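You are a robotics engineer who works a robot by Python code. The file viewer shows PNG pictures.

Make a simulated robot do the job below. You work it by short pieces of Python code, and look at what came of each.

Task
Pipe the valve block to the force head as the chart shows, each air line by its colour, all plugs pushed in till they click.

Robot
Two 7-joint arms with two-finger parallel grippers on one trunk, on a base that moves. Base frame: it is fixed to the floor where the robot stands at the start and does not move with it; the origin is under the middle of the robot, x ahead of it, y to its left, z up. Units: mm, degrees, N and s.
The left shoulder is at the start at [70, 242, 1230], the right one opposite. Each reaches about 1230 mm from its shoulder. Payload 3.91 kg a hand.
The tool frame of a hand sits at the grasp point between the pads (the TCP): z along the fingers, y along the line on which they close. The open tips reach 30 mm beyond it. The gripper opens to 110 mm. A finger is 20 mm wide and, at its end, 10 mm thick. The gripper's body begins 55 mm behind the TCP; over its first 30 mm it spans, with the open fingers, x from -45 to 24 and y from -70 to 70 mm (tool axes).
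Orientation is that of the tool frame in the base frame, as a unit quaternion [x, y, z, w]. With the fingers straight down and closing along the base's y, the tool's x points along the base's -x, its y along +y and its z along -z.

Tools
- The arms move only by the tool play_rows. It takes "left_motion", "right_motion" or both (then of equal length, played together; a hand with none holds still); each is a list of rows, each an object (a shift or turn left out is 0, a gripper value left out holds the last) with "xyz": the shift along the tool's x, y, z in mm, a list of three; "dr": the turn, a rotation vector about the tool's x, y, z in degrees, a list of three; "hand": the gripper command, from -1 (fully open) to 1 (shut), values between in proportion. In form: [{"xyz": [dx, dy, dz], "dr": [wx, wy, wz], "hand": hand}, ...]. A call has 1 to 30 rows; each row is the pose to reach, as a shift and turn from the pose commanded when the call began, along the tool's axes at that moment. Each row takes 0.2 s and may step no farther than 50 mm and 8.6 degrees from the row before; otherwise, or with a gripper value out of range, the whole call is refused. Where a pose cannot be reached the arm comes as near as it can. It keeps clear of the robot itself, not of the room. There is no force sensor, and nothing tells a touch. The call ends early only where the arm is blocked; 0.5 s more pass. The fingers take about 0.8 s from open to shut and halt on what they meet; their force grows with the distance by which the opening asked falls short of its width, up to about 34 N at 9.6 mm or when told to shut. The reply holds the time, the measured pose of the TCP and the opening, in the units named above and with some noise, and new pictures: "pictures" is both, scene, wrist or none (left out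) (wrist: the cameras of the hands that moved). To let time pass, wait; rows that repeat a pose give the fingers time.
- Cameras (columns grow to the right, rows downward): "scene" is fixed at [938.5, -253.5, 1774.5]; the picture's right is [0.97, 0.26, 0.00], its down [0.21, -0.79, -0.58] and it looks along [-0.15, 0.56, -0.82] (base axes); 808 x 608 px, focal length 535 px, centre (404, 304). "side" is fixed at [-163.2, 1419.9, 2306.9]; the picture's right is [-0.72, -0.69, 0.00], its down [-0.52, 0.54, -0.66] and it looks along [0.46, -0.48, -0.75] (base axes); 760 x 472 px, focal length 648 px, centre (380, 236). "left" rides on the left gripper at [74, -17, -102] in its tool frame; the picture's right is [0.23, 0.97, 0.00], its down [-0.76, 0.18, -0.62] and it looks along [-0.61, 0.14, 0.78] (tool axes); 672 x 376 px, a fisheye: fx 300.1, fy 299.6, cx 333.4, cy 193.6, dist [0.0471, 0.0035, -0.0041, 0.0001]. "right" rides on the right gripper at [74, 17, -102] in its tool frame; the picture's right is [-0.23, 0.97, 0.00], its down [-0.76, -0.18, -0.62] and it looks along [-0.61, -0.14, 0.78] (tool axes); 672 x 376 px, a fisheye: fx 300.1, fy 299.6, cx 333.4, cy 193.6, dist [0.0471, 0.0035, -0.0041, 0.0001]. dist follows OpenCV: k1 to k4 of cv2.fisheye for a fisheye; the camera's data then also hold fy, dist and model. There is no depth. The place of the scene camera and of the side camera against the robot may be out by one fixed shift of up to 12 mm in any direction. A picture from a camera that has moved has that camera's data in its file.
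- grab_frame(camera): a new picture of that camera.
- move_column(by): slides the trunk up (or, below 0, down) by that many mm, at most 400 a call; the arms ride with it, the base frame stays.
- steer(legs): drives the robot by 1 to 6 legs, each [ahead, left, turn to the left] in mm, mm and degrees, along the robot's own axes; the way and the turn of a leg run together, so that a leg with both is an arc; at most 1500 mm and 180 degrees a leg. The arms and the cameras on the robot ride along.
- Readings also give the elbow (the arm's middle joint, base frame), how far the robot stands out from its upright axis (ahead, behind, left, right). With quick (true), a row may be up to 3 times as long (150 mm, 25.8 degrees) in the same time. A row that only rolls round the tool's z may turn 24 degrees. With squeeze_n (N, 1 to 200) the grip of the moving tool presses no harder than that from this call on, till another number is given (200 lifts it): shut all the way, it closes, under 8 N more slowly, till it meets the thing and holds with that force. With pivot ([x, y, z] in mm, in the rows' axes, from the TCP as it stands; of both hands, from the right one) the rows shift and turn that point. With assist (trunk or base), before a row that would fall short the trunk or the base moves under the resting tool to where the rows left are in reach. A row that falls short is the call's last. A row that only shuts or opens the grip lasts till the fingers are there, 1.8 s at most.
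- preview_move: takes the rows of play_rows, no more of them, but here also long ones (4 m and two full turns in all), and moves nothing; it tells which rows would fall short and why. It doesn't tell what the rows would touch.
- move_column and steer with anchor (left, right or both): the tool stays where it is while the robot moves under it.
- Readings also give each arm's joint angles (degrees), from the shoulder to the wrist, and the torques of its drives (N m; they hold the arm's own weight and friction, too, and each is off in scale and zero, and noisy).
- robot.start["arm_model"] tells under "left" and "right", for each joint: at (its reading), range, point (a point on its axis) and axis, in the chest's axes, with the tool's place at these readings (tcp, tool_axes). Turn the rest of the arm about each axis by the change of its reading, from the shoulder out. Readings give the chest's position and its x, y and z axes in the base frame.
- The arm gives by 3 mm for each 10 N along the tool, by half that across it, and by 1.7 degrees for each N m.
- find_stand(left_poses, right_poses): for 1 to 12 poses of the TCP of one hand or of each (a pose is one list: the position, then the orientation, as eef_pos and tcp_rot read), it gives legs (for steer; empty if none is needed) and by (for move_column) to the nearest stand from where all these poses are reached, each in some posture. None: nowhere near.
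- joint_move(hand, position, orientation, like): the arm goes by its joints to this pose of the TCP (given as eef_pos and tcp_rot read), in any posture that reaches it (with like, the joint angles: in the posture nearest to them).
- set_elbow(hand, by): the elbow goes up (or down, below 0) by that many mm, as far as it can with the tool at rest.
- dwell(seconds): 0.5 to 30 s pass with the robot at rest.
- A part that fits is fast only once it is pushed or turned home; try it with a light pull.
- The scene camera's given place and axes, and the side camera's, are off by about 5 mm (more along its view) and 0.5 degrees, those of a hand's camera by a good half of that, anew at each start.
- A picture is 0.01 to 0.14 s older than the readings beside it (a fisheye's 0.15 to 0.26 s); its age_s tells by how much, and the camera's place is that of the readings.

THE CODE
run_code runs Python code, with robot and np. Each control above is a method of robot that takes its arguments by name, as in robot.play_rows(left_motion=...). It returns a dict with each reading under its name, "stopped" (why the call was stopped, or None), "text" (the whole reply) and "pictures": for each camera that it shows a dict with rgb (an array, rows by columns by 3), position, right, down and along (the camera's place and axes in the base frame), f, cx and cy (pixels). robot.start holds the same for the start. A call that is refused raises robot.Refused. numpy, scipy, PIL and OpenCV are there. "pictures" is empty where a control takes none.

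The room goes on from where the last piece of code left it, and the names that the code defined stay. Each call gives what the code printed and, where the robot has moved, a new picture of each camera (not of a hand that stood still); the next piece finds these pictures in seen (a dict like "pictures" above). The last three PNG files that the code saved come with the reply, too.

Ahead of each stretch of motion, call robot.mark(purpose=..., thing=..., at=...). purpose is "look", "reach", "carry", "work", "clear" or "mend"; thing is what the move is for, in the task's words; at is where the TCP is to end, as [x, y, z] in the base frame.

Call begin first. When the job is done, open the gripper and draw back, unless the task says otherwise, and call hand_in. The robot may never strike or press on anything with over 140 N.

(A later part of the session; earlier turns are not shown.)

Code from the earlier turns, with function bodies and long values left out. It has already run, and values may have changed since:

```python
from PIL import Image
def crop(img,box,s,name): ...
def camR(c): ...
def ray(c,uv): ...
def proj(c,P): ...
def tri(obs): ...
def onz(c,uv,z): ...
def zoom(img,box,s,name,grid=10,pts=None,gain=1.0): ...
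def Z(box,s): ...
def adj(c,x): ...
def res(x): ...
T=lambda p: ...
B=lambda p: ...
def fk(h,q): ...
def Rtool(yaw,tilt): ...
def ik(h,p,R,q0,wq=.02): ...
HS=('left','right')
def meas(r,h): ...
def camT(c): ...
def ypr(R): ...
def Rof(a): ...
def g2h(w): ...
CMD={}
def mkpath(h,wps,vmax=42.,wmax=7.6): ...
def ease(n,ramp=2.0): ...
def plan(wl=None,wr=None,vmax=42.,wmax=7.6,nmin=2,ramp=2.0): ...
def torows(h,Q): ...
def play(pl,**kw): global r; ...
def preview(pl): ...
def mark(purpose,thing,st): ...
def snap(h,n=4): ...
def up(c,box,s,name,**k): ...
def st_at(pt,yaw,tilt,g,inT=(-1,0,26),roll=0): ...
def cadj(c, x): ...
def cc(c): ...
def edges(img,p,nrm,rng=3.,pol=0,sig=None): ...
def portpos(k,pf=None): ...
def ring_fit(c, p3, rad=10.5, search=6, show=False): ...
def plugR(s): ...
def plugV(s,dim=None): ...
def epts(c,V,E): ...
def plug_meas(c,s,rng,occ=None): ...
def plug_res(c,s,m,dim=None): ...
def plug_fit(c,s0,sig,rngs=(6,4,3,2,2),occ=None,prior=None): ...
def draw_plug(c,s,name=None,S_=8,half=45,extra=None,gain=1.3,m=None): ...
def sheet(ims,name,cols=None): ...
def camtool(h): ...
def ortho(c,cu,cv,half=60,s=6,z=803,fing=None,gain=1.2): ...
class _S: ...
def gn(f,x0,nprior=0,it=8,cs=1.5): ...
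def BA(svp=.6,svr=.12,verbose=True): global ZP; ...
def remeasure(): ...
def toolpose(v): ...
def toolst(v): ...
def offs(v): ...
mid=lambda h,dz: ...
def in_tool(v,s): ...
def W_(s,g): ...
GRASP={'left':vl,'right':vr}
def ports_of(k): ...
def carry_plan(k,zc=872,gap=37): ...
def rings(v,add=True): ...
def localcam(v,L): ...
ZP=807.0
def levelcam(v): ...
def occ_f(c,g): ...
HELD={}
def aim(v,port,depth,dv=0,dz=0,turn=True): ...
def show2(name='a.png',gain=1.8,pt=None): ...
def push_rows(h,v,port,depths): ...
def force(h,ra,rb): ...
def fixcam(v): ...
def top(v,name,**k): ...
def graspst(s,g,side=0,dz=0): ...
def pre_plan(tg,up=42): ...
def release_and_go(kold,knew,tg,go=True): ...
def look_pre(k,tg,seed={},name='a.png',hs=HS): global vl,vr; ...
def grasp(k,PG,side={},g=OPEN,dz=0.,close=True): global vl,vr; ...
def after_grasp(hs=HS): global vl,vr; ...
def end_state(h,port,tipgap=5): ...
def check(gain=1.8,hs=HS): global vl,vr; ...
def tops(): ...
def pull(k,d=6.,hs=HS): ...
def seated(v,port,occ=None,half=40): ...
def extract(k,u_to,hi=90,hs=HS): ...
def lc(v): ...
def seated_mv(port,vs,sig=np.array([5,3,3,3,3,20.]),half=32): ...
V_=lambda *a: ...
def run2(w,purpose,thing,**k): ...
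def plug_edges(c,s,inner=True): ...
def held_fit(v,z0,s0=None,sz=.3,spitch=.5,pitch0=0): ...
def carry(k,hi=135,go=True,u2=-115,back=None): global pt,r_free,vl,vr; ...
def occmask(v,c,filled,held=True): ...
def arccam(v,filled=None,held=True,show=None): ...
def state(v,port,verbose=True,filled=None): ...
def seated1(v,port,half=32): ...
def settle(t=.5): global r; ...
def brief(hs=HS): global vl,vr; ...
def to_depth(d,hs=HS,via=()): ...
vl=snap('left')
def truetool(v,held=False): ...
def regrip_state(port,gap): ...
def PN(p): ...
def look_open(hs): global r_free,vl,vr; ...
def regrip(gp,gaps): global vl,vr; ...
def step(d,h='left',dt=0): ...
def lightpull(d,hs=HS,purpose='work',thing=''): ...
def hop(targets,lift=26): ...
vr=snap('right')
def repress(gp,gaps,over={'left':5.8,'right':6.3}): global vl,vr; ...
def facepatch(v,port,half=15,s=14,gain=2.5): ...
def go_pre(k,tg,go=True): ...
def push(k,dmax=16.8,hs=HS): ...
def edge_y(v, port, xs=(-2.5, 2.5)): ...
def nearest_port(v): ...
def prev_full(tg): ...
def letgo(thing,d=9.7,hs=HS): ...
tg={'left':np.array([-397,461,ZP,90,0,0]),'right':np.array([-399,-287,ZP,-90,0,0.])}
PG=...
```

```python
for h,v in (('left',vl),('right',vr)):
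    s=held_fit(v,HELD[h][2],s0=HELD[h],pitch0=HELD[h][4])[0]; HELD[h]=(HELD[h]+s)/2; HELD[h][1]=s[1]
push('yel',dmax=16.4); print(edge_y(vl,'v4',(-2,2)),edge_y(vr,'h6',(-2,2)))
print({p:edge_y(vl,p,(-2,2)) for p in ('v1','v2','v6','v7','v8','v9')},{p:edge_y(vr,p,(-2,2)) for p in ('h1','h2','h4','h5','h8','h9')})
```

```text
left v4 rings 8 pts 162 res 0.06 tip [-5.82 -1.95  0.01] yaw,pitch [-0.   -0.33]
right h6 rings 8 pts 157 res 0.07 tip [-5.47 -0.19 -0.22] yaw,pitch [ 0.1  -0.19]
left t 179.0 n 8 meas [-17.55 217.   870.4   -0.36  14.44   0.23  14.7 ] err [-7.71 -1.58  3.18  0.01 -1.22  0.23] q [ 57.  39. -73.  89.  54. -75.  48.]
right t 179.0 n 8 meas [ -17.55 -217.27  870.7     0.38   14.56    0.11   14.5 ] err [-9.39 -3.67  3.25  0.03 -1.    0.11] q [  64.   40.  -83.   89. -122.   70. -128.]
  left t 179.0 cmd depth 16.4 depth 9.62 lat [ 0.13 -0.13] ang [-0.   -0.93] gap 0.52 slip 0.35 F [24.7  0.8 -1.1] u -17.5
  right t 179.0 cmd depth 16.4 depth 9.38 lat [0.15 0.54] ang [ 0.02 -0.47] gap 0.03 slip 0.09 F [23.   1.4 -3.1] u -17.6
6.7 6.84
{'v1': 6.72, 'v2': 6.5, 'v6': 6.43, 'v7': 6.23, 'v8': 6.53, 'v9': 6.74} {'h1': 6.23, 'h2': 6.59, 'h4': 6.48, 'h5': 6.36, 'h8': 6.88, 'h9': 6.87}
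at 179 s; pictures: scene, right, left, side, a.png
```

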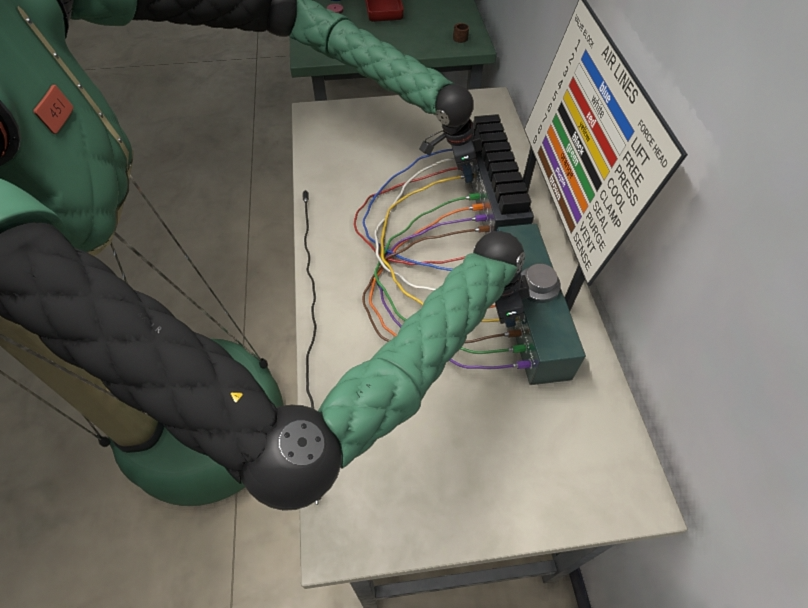

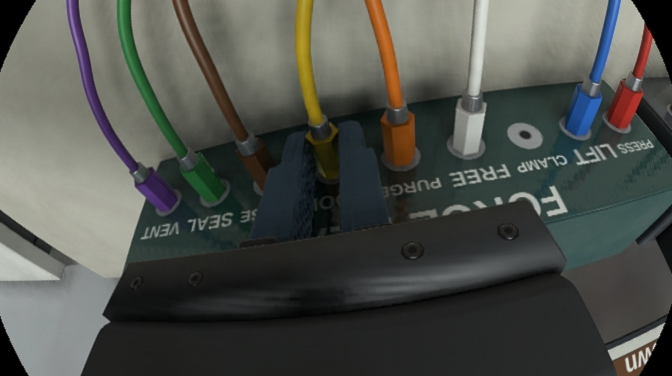

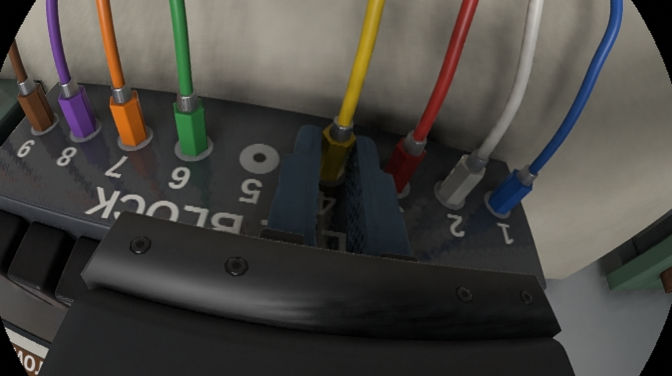

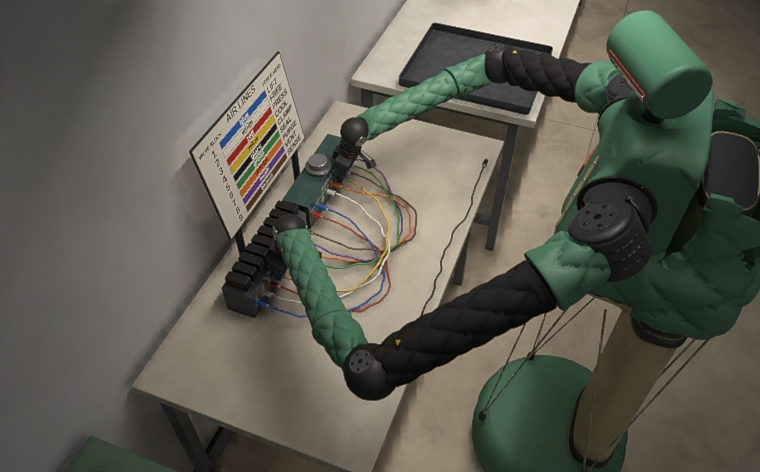

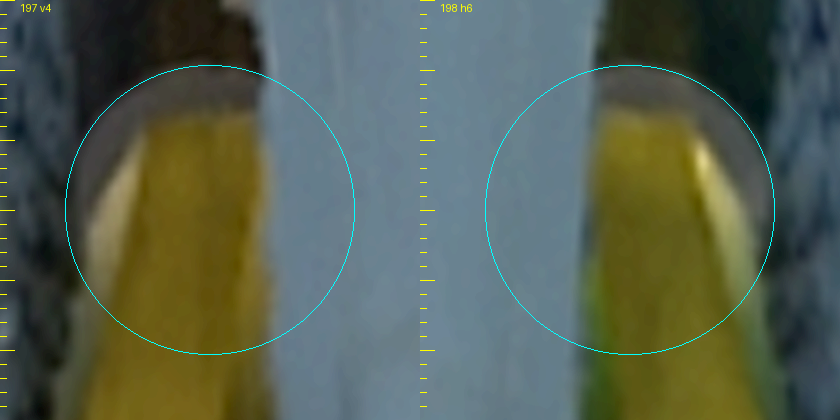

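```python
lightpull({'left':7.1,'right':6.7},HS,'work','the yellow plugs'); print(edge_y(vl,'v4',(-2,2)),edge_y(vr,'h6',(-2,2)))
```

```text
left t 179.8 n 4 meas [-18.69 217.91 869.3   -0.41  15.72   0.11  14.7 ] err [ 0.44 -0.68  2.08 -0.04  0.45  0.11] q [ 57.  40. -73.  90.  53. -74.  49.]
right t 179.8 n 4 meas [ -17.91 -217.34  870.4     0.28   15.12    0.01   14.5 ] err [-0.04 -3.74  2.95 -0.07 -0.06  0.01] q [  64.   41.  -83.   90. -123.   70. -127.]
  left t 179.8 cmd depth 7.1 depth 9.58 lat [0.14 0.02] ang [-0.02  0.35] gap 0.4 slip 0.43 F [-4.7  2.7  0.2] u -18.7
  right t 179.8 cmd depth 6.7 depth 9.34 lat [0.05 0.62] ang [-0.02  0.21] gap -0.03 slip 0.07 F [-2.2 -0.3 -2.6] u -17.9
6.67 6.67
at 180 s; pictures: scene, side
```

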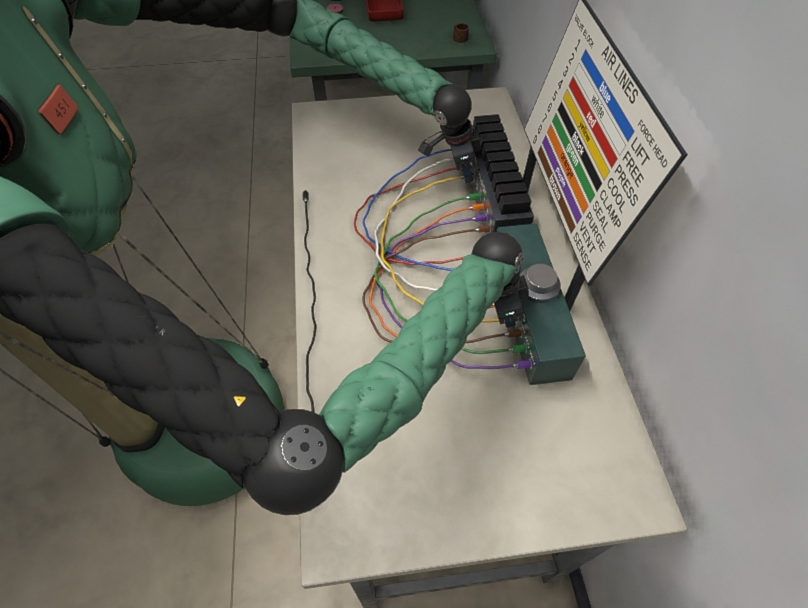

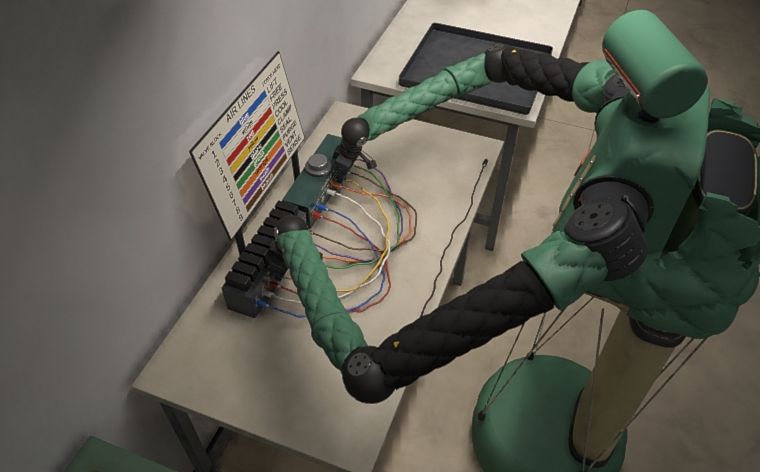

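```python
letgo('the yellow plugs',{'left':9.3,'right':9.}); gp=look_open(HS); print(edge_y(vl,'v4',(-2,2)),edge_y(vr,'h6',(-2,2)))
tg={'left':np.array([-425,238,ZP,90,0,0]),'right':np.array([-423.5,-507,ZP,-90,0,0.])}
prev_full(tg)
```

```text
left t 180.9 n 2 meas [-18.88 218.74 869.3   -0.54  14.99   0.03  24.4 ] err [-1.95  0.16  2.08 -0.17 -0.28  0.03] q [ 57.  40. -73.  90.  53. -74.  49.]
right t 180.9 n 2 meas [ -17.85 -215.63  868.7     0.28   15.12    0.01   24.5 ] err [-2.29 -2.03  1.25 -0.07 -0.06  0.01] q [  64.   40.  -84.   90. -123.   70. -127.]
201 v4 front [ 0.58  0.11 -0.11] [-0.45  1.31 -0.23] score 23.2 0.3
left grip point against port [-11.7    1.73  -0.22] [-0.38 15.    0.02]
202 h6 front [ 0.46  0.1  -0.25] [0.18 0.78 0.08] score 23.2 0.26
right grip point against port [-12.91   0.5   -1.36] [ 0.37 15.19  0.05]
6.42 6.42
every row is in reach
at 181 s; pictures: scene, right, left, side, a.png
```

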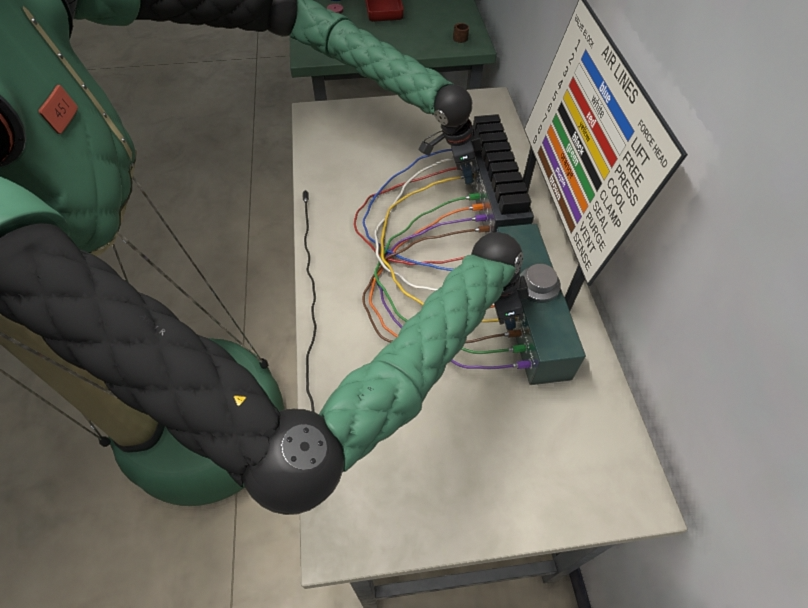

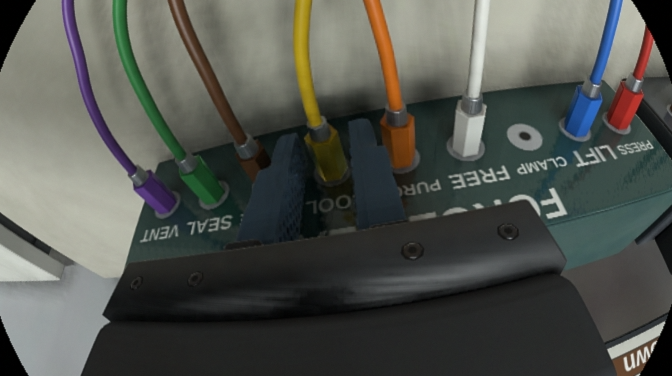

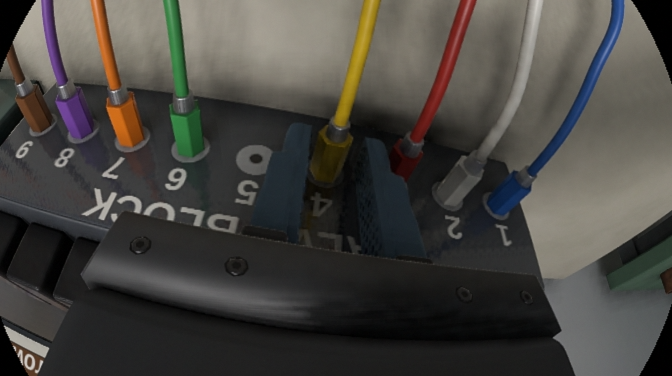

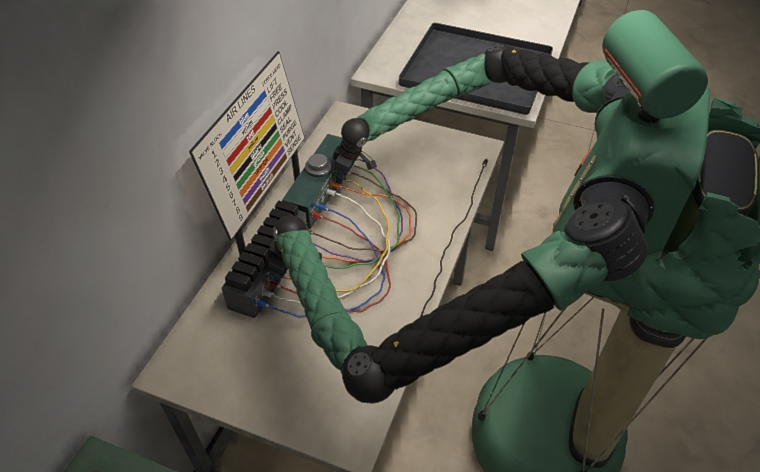

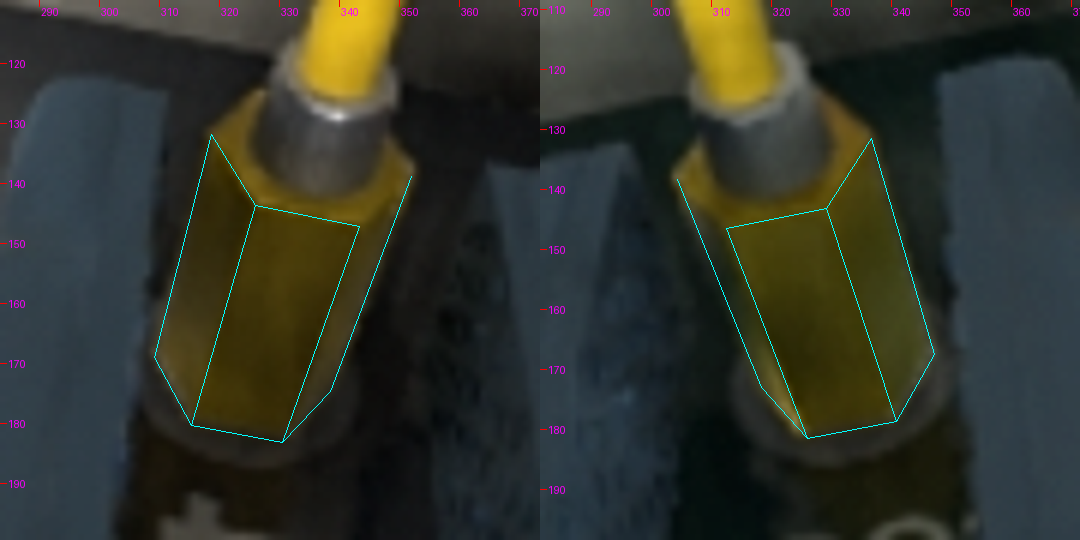

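```python
w=pre_plan(tg)
for h in HS:
    sg=1 if h=='left' else -1; g=w[h][-1]-[0,0,42,0,0,0,0]
    w[h]+= [g, g+[3,-sg*3,60,-sg,0,0,0], np.array([-235,-55+sg*338,966,sg*72,15,0,0])]
pl=plan(w['left'],w['right'],vmax=48,wmax=9); print(len(pl['left']))
x=robot.preview_move(**{h+'_motion':torows(h,Q[-30:] if len(Q)>30 else Q) for h,Q in pl.items()}); print(x['text'])
print([ (j['range']) for j in robot.start['arm_model']['left']['joints']] if 'joints' in robot.start['arm_model']['left'] else robot.start['arm_model']['left'].keys())
if 'every row is in reach' in x['text'] and go_pre('blk',tg): PG=look_pre('blk',tg)
```

```text
21
every row is in reach
dict_keys(['at', 'range', 'point', 'axis', 'slides', 'tcp', 'tool_axes'])
every row is in reach 16
left t 185.1 n 16 meas [-425.11  227.74  874.6    90.09   15.36   -0.24   24.4 ] err [-1.31 -1.13  3.59  0.09  0.36 -0.24] q [  30.   52.  -65.  133.   43. -108.  161.]
right t 185.1 n 16 meas [-422.45 -495.78  873.7   -89.91   14.7    -0.27   24.5 ] err [-1.75 -0.31  1.19  0.09 -0.3  -0.27] q [  44.   83.  -80.  128. -128.   78.  -36.]
left plug [-425.28  237.66  807.     90.55   -0.01   -0.  ] score 27.5 0.26 offs [-2.95 -2.7   3.98  0.1   0.28 -0.19] [-1.31 -1.13  3.59  0.09  0.36 -0.24]
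right plug [-421.53 -504.85  807.    -91.44   -0.02    0.  ] score 32.5 0.28 offs [-1.52 -1.94  1.24  0.11 -0.25 -0.16] [-1.75 -0.31  1.19  0.09 -0.3  -0.27]
at 185 s; pictures: scene, right, left, side, a.png
```

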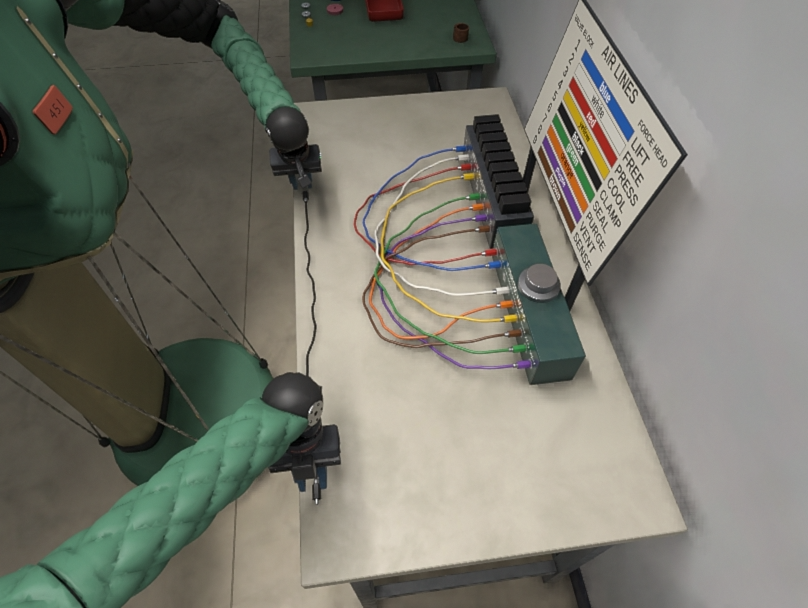

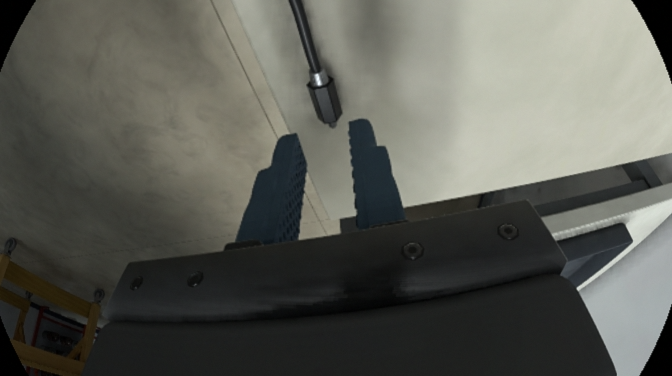

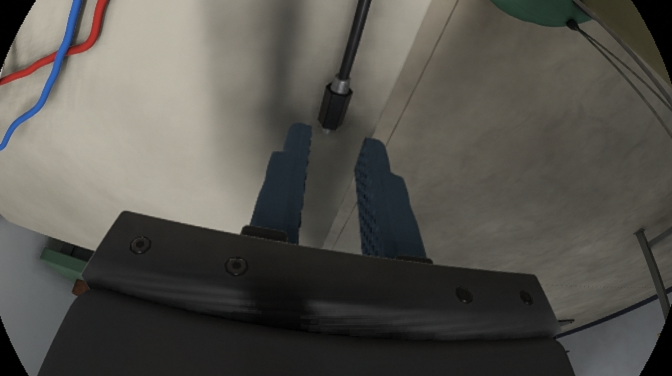

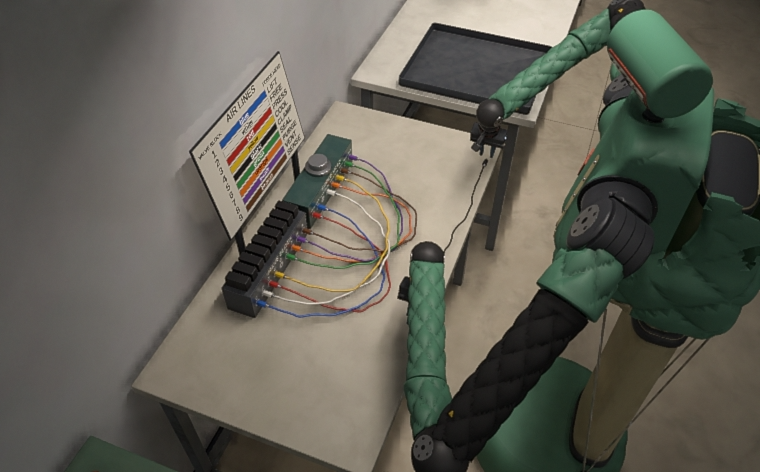

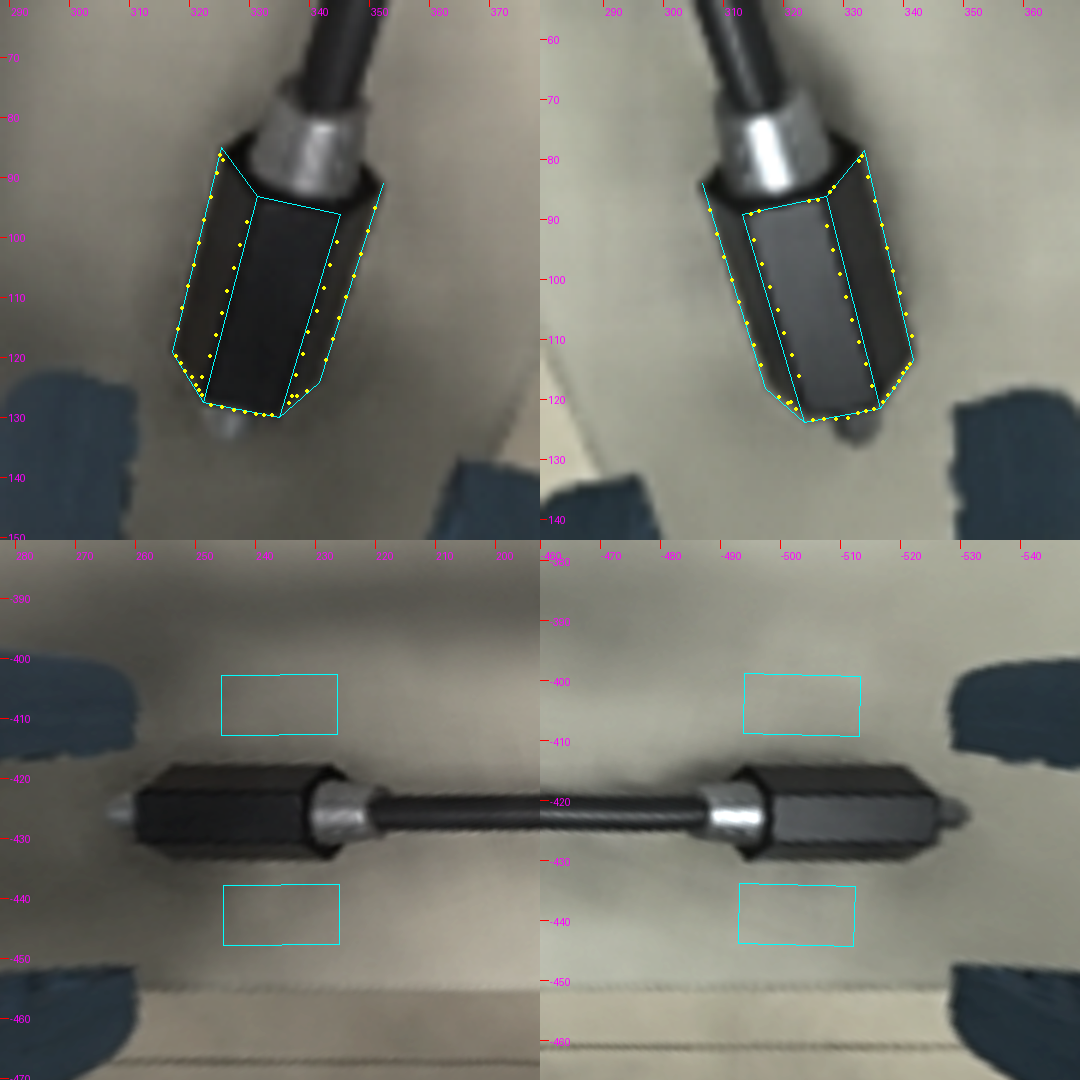

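```python
PG['left'][0][1]-=2.0
grasp('blk',PG,dz=.3)
```

```text
left t 187.4 n 8 meas [-424.05  227.95  831.9    90.65   15.07   -0.09   14.4 ] err [-1.81 -0.88  3.27  0.2   0.4  -0.31] q [  29.   51.  -67.  130.   40. -105.  160.]
right t 187.4 n 8 meas [-423.62 -493.89  831.    -91.62   15.05    0.05   14.3 ] err [-3.85 -0.5  -0.2  -0.08 -0.23 -0.16] q [  42.   80.  -82.  125. -131.   76.  -33.]
left tcp z 831.48 held [ 11.52   0.07 -24.14  -0.04  -0.19  -1.68] 0.13 31
right tcp z 831.28 held [ 10.58   0.16 -23.54   0.19  -0.21   1.67] 0.15 25
at 187 s; pictures: scene, right, left, side, a.png
```

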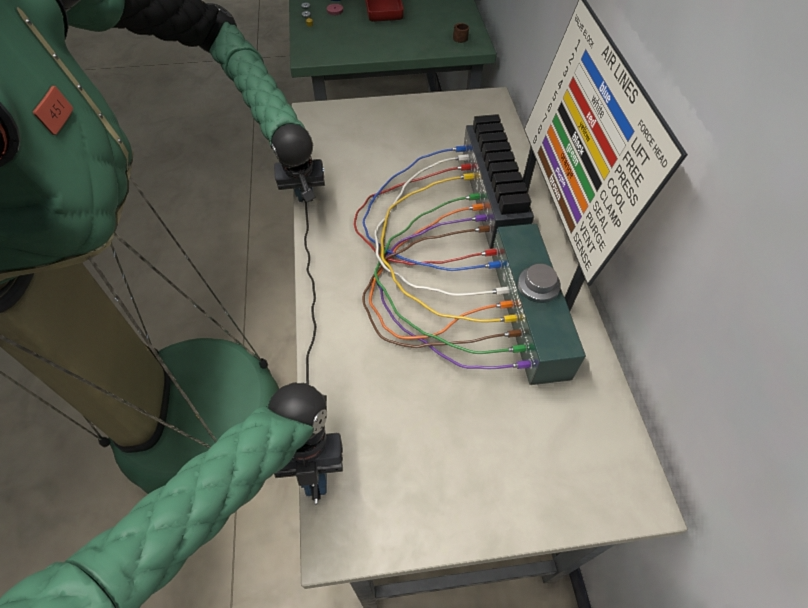

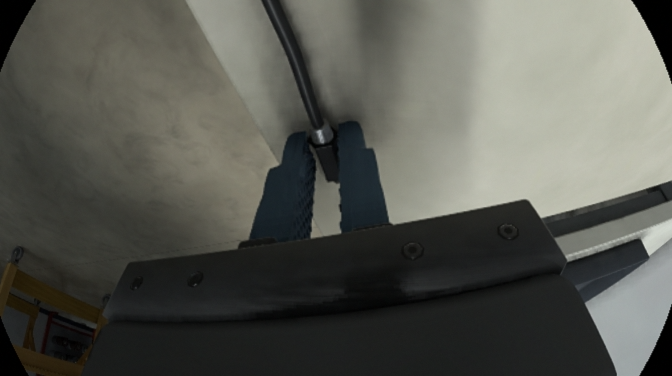

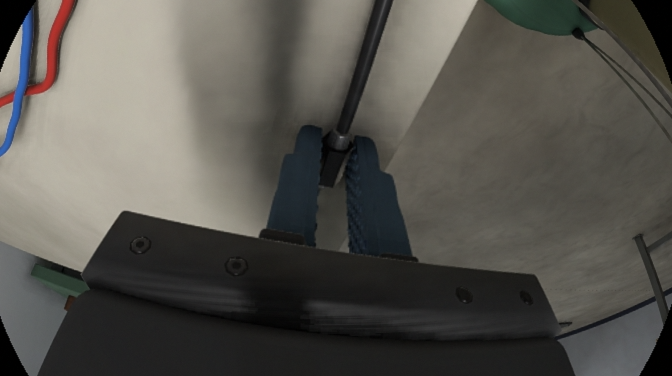

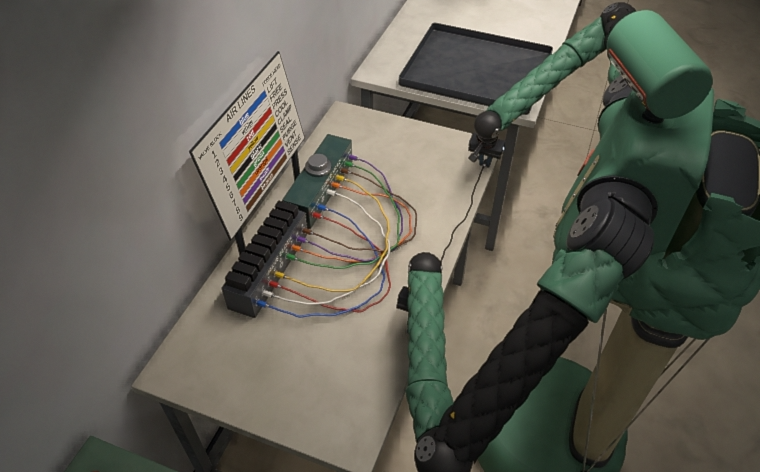

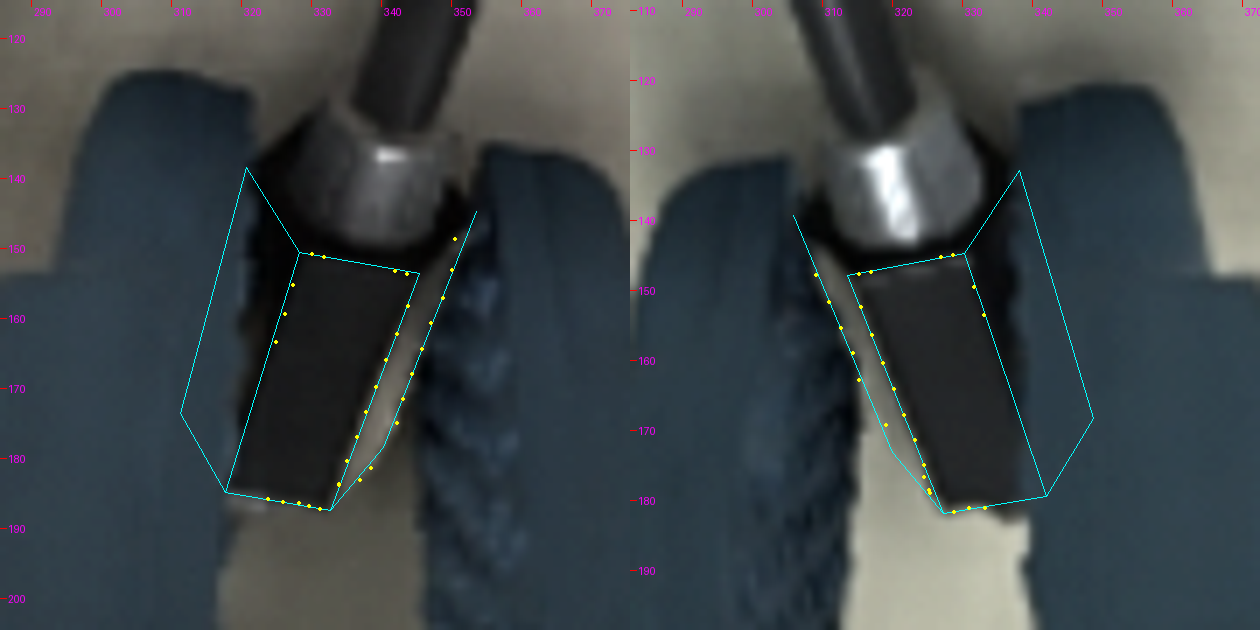

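```python
pl=carry('blk')
```

```text
every row is in reach 22
span [722. 719. 715. 712. 709. 705. 699. 691. 677. 651. 619. 584. 547. 509. 471. 430. 387. 346. 309. 289. 286. 286.]
left t 192.8 n 22 meas [-36.67 180.32 869.3   -0.33  15.26   0.19  14.4 ] err [-0.69 -0.01  2.94 -0.33  0.31  0.19] q [ 56.  38. -72.  93.  51. -77.  53.]
right t 192.8 n 22 meas [ -35.13 -106.41  871.1     0.29   15.35   -0.03   14.3 ] err [-2.87 -0.5   3.93  0.12  0.14 -0.03] q [  65.   33.  -85.   91. -126.   73. -118.]
left v5 rings 9 pts 151 res 0.08 tip [-5.27  0.18  0.21] yaw,pitch [-0.2  -0.29]
    home gap if centred 15.04 slip [-0.21  0.12  0.01  0.06 -0.01  1.2 ] force [0. 0. 0.]
right h3 rings 11 pts 164 res 0.07 tip [-5.3   1.86 -0.31] yaw,pitch [0.24 0.04]
    home gap if centred 15.64 slip [-1.72 -0.46  0.07 -0.15  0.26 -3.94] force [0. 0. 0.]
at 193 s; pictures: scene, right, left, side, a.png
```

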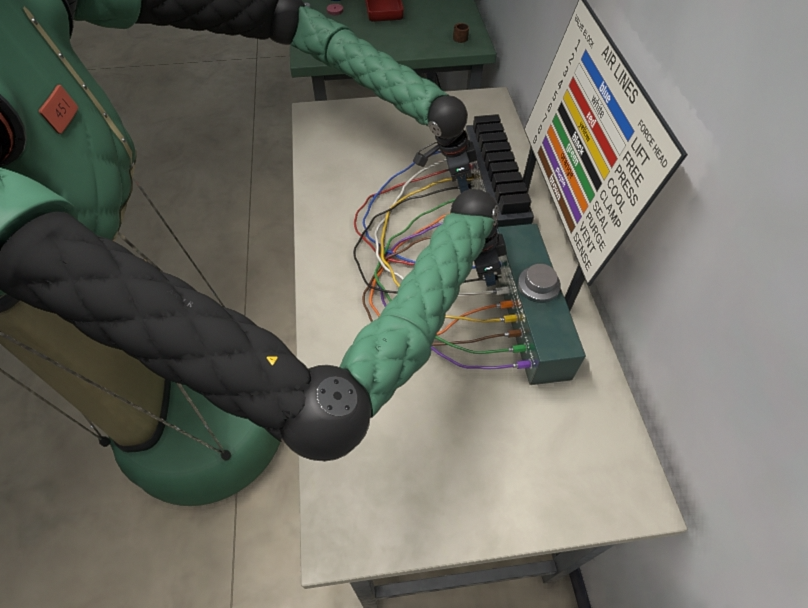

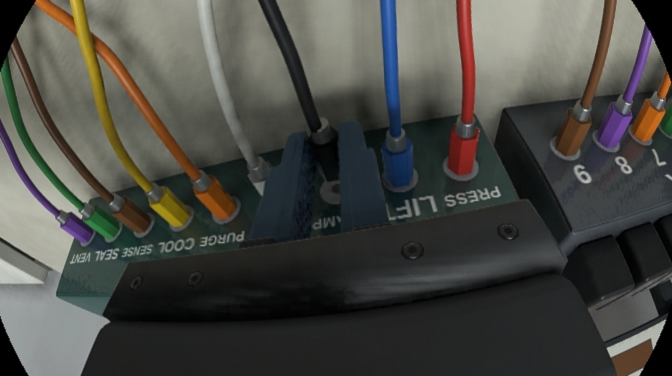

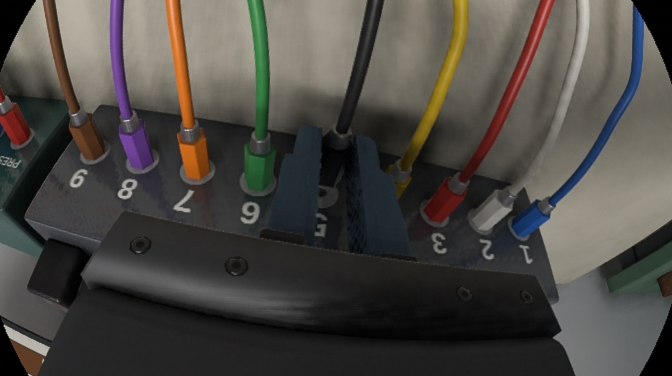

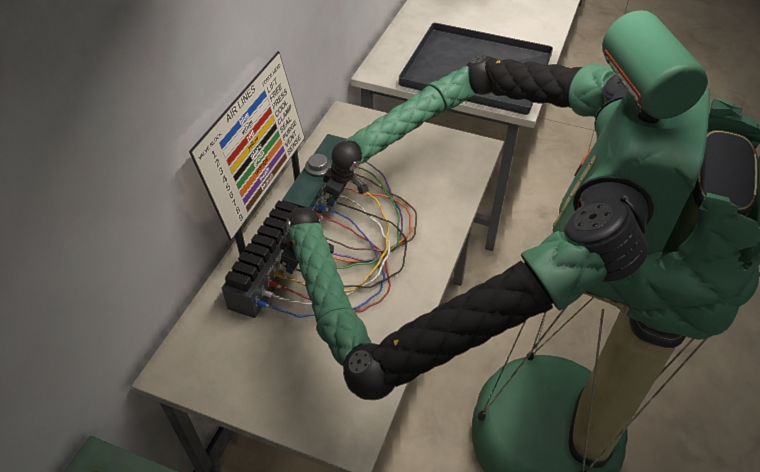

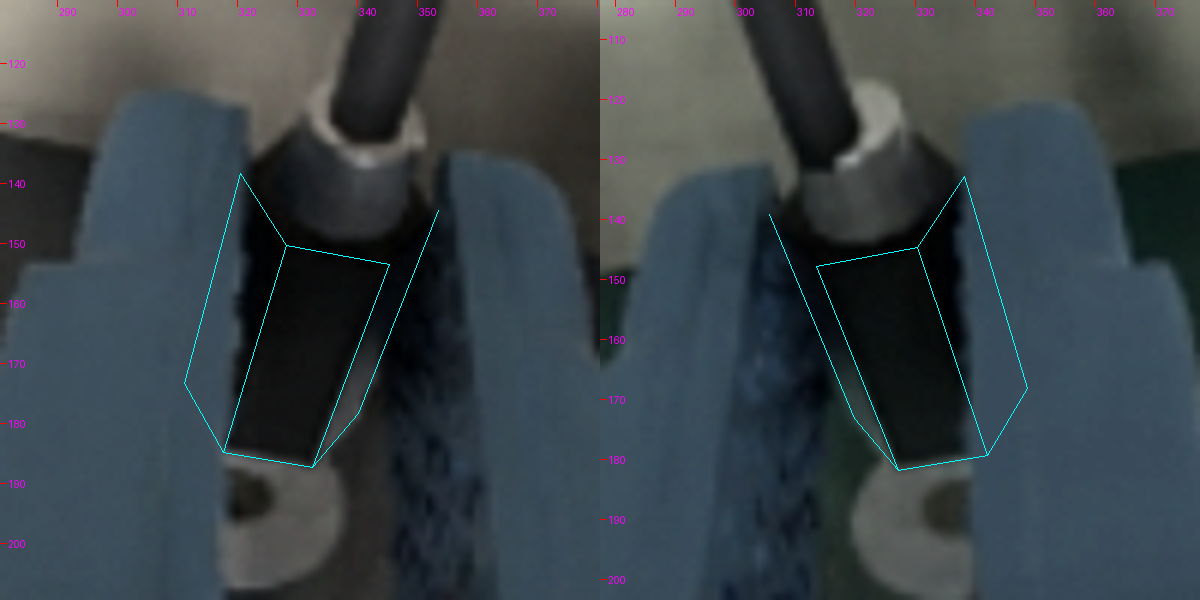

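```python
HELD['right']=held_fit(GRASP['right'],-24.05,sz=.05,s0=HELD['right']+[.5,0,-.5,0,0,0],pitch0=0)[0]; print(HELD['right'])
push('blk',dmax=16.6); print(edge_y(vl,'v5',(-2,2)),edge_y(vr,'h3',(-2,2)))
print({p:edge_y(vl,p,(-2,2)) for p in ('v1','v2','v3','v6','v7','v8','v9')},{p:edge_y(vr,p,(-2,2)) for p in ('h1','h2','h5','h6','h7','h8','h9')})
```

```text
[ 11.11   0.03 -24.05   0.21  -0.08   1.64]
left v5 rings 9 pts 151 res 0.08 tip [-5.27  0.18  0.21] yaw,pitch [-0.2  -0.29]
right h3 rings 11 pts 164 res 0.07 tip [-4.77  1.74 -0.77] yaw,pitch [0.25 0.17]
left t 194.5 n 8 meas [-21.82 180.91 869.4    0.02  14.78   0.12  14.4 ] err [-7.59  0.87  3.42 -0.18 -0.86  0.12] q [ 56.  37. -72.  89.  52. -76.  51.]
right t 194.5 n 8 meas [ -19.95 -107.36  868.5     0.02   14.2     0.11   14.3 ] err [-9.14  0.14  0.46  0.1  -1.24  0.11] q [  65.   32.  -85.   87. -123.   73. -121.]
  left t 194.5 cmd depth 16.6 depth 9.66 lat [0.06 0.04] ang [ 0.1 -0.4] gap 0.29 slip -0.56 F [23.  -1.4 -3.6] u -21.8
  right t 194.5 cmd depth 16.6 depth 9.8 lat [0.01 0.03] ang [ 0.15 -0.89] gap 0.17 slip -0.58 F [18.9 -2.1  0.1] u -19.9
6.1 6.27
{'v1': 6.85, 'v2': 6.61, 'v3': 6.33, 'v6': 6.2, 'v7': 6.23, 'v8': 6.41, 'v9': 6.73} {'h1': 6.19, 'h2': 6.4, 'h5': 6.41, 'h6': 6.49, 'h7': 6.28, 'h8': 6.38, 'h9': 6.44}
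at 195 s; pictures: scene, right, left, side, a.png
```

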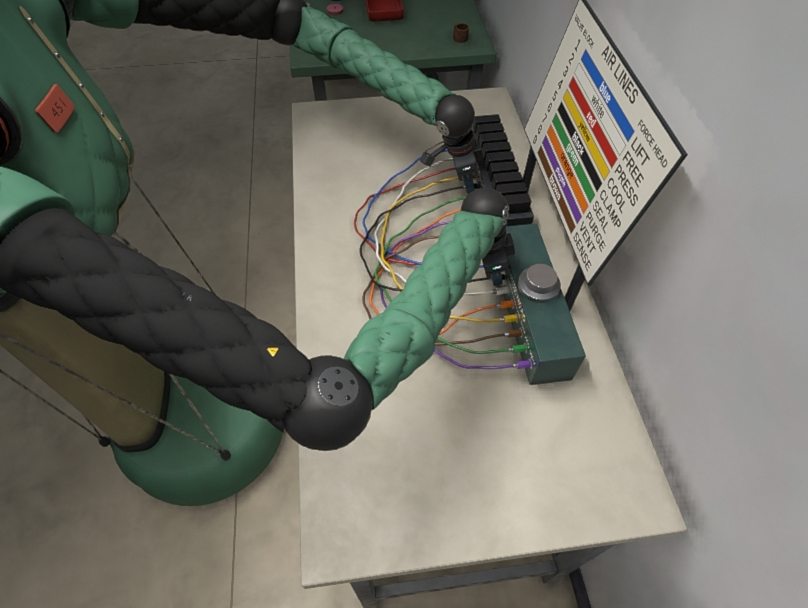

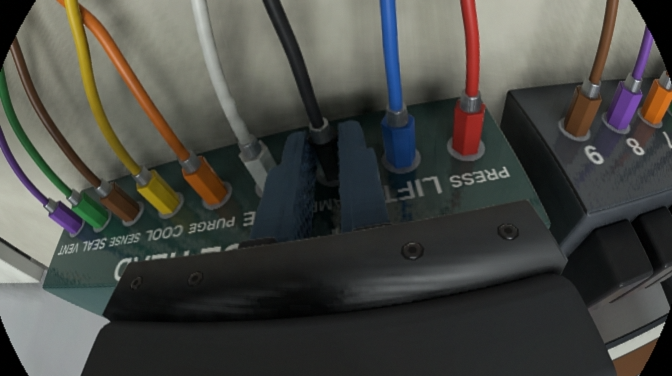

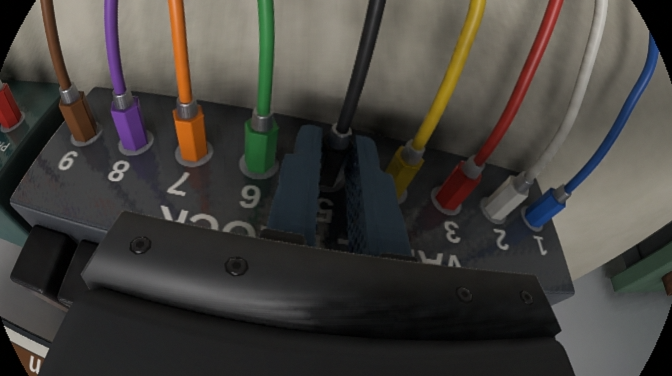

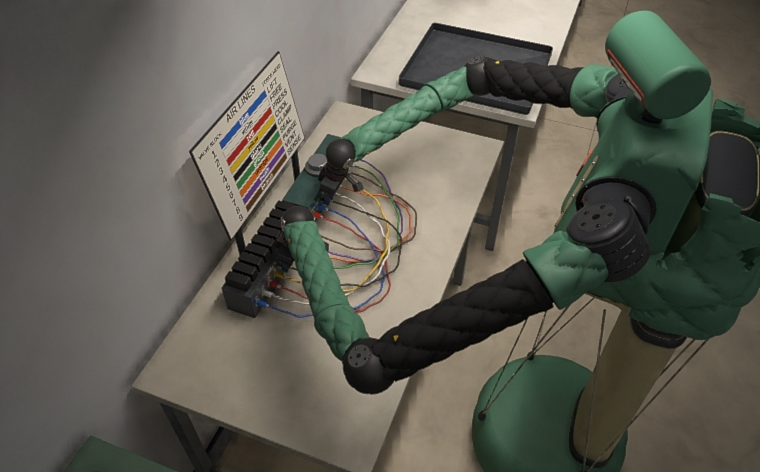

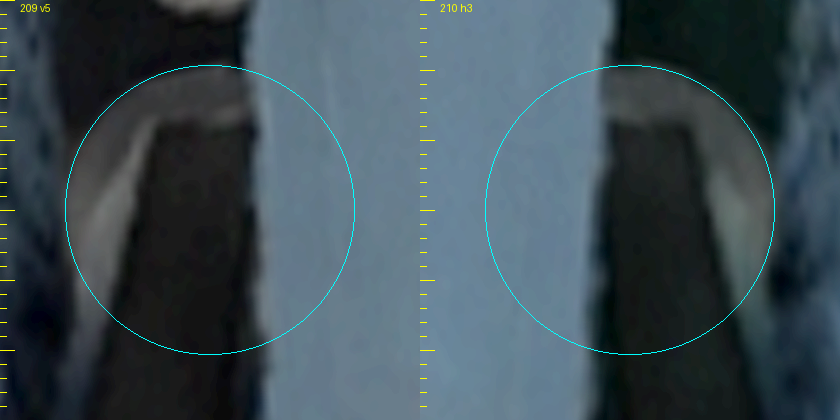

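```python
pl={'left':np.array([CMD['left']+[.6,0,0,0,.1,0,0]]*3),'right':np.array([CMD['right']+[1.4,0,0,0,.3,0,0]]*3)}
mark('work','push the black plugs in till they click',pl['right'][-1]); play(pl); brief(HS); print(edge_y(vl,'v5',(-2,2)),edge_y(vr,'h3',(-2,2)))
```

```text
left t 195.2 n 3 meas [-21.77 180.78 869.5    0.27  14.79   0.08  14.4 ] err [-8.13  0.74  3.52  0.07 -0.95  0.08] q [ 56.  37. -72.  89.  52. -77.  51.]
right t 195.2 n 3 meas [ -20.04 -107.33  868.3     0.05   14.62   -0.09   14.3 ] err [-10.63   0.17   0.26   0.12  -1.11  -0.09] q [  65.   32.  -85.   87. -124.   73. -121.]
  left t 195.2 cmd depth 17.2 depth 9.67 lat [0.06 0.02] ang [ 0.12 -0.56] gap 0.31 slip -0.55 F [30.  -2.8 -6.6] u -21.8
  right t 195.2 cmd depth 18.0 depth 9.87 lat [-0.06  0.06] ang [ 0.08 -0.55] gap 0.07 slip -0.55 F [26.1 -0.8 -1.5] u -20.0
6.2 6.31
at 195 s; pictures: scene, side
```

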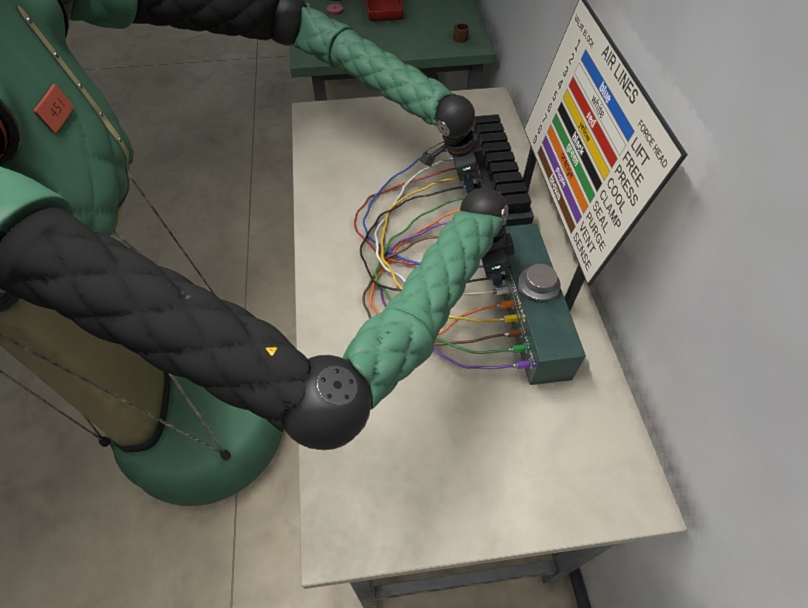

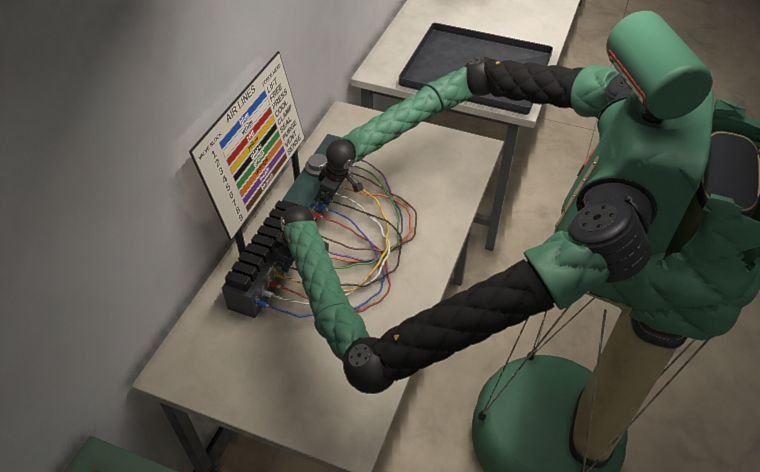

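```python
lightpull({'left':7.2,'right':7.1},HS,'work','the black plugs'); print(edge_y(vl,'v5',(-2,2)),edge_y(vr,'h3',(-2,2)))
```

```text
left t 196.1 n 4 meas [-22.14 180.93 869.2    0.18  15.46  -0.04  14.4 ] err [ 1.5   0.9   3.22 -0.03  0.22 -0.04] q [ 56.  37. -72.  91.  51. -76.  52.]
right t 196.1 n 4 meas [ -20.34 -107.53  868.      0.14   15.17    0.26   14.3 ] err [-0.03 -0.03 -0.04  0.21  0.13  0.26] q [  65.   32.  -85.   89. -125.   73. -120.]
  left t 196.1 cmd depth 7.2 depth 9.65 lat [0.06 0.08] ang [0.1  0.06] gap 0.26 slip -0.43 F [-0.4 -0.3 -3.7] u -22.1
  right t 196.1 cmd depth 7.1 depth 9.85 lat [-0.05  0.12] ang [0.34 0.06] gap 0.02 slip -1.86 F [-7.4 -6.1  0.1] u -20.3
6.05 6.27
at 196 s; pictures: scene, side
```

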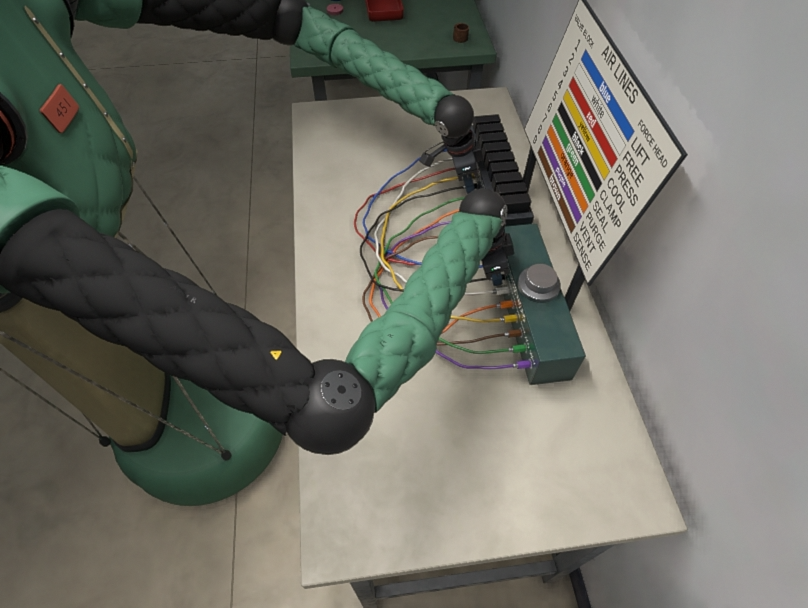

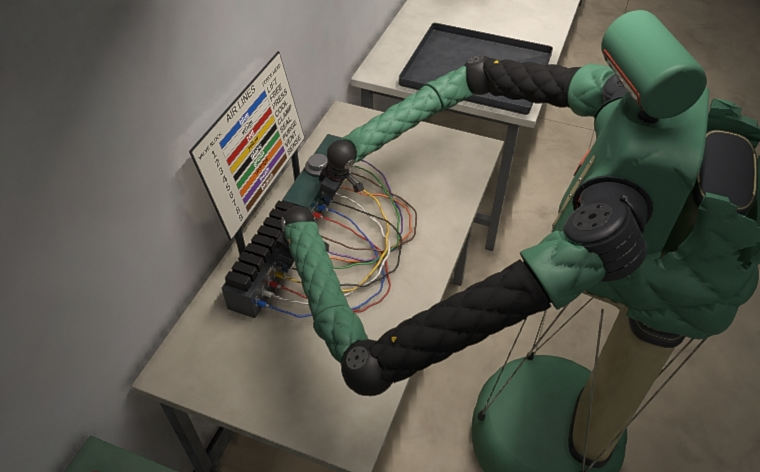

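```python
letgo('the black plugs',{'left':9.3,'right':9.7}); gp=look_open(HS)
print({p:edge_y(vl,p,(-2,2)) for p in ('v1','v2','v3','v5','v6','v7','v8','v9')},{p:edge_y(vr,p,(-2,2)) for p in ('h1','h2','h3','h5','h6','h7','h8','h9')})
sc=snap('scene',8); Image.fromarray(sc['rgb']).crop((510,0,700,300)).resize((950,1500),Image.BICUBIC).rotate(50,Image.BICUBIC,expand=True).save('b.png')
sheet([Image.fromarray(np.clip(v['rgb']*1.3,0,255).astype(np.uint8)).crop((0,60,672,290)).rotate(180).resize((1680,575),Image.BICUBIC) for v in (vl,vr)],'c.png',1)
```

```text
left t 197.7 n 2 meas [-21.53 180.57 869.4    0.18  15.46  -0.04  24.5 ] err [ 0.    0.54  3.42 -0.03  0.22 -0.04] q [ 56.  37. -72.  90.  51. -76.  52.]
right t 197.7 n 2 meas [ -19.15 -109.64  869.3    -0.33   15.14    0.21   24.5 ] err [-1.44 -2.14  1.26 -0.26  0.11  0.21] q [  65.   32.  -85.   89. -125.   73. -119.]
215 v5 front [-0.25  0.36 -0.41] [ 0.27  0.38 -0.22] score 25.1 0.2
left grip point against port [-15.78  -0.49  -0.92] [ 0.26 15.31 -0.11]
216 h3 front [-0.54 -0.43  0.2 ] [-0.73  2.86 -0.96] score 20.4 0.32
right grip point against port [-14.97  -2.36   0.32] [-0.41 15.11  0.19]
{'v1': 6.68, 'v2': 6.61, 'v3': 6.31, 'v5': 6.25, 'v6': 6.12, 'v7': 6.24, 'v8': 6.44, 'v9': 6.77} {'h1': 6.22, 'h2': 6.41, 'h3': 6.5, 'h5': 6.39, 'h6': 6.5, 'h7': 6.22, 'h8': 6.35, 'h9': 6.16}
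at 198 s; pictures: scene, right, left, side, a.png, b.png, c.png
```

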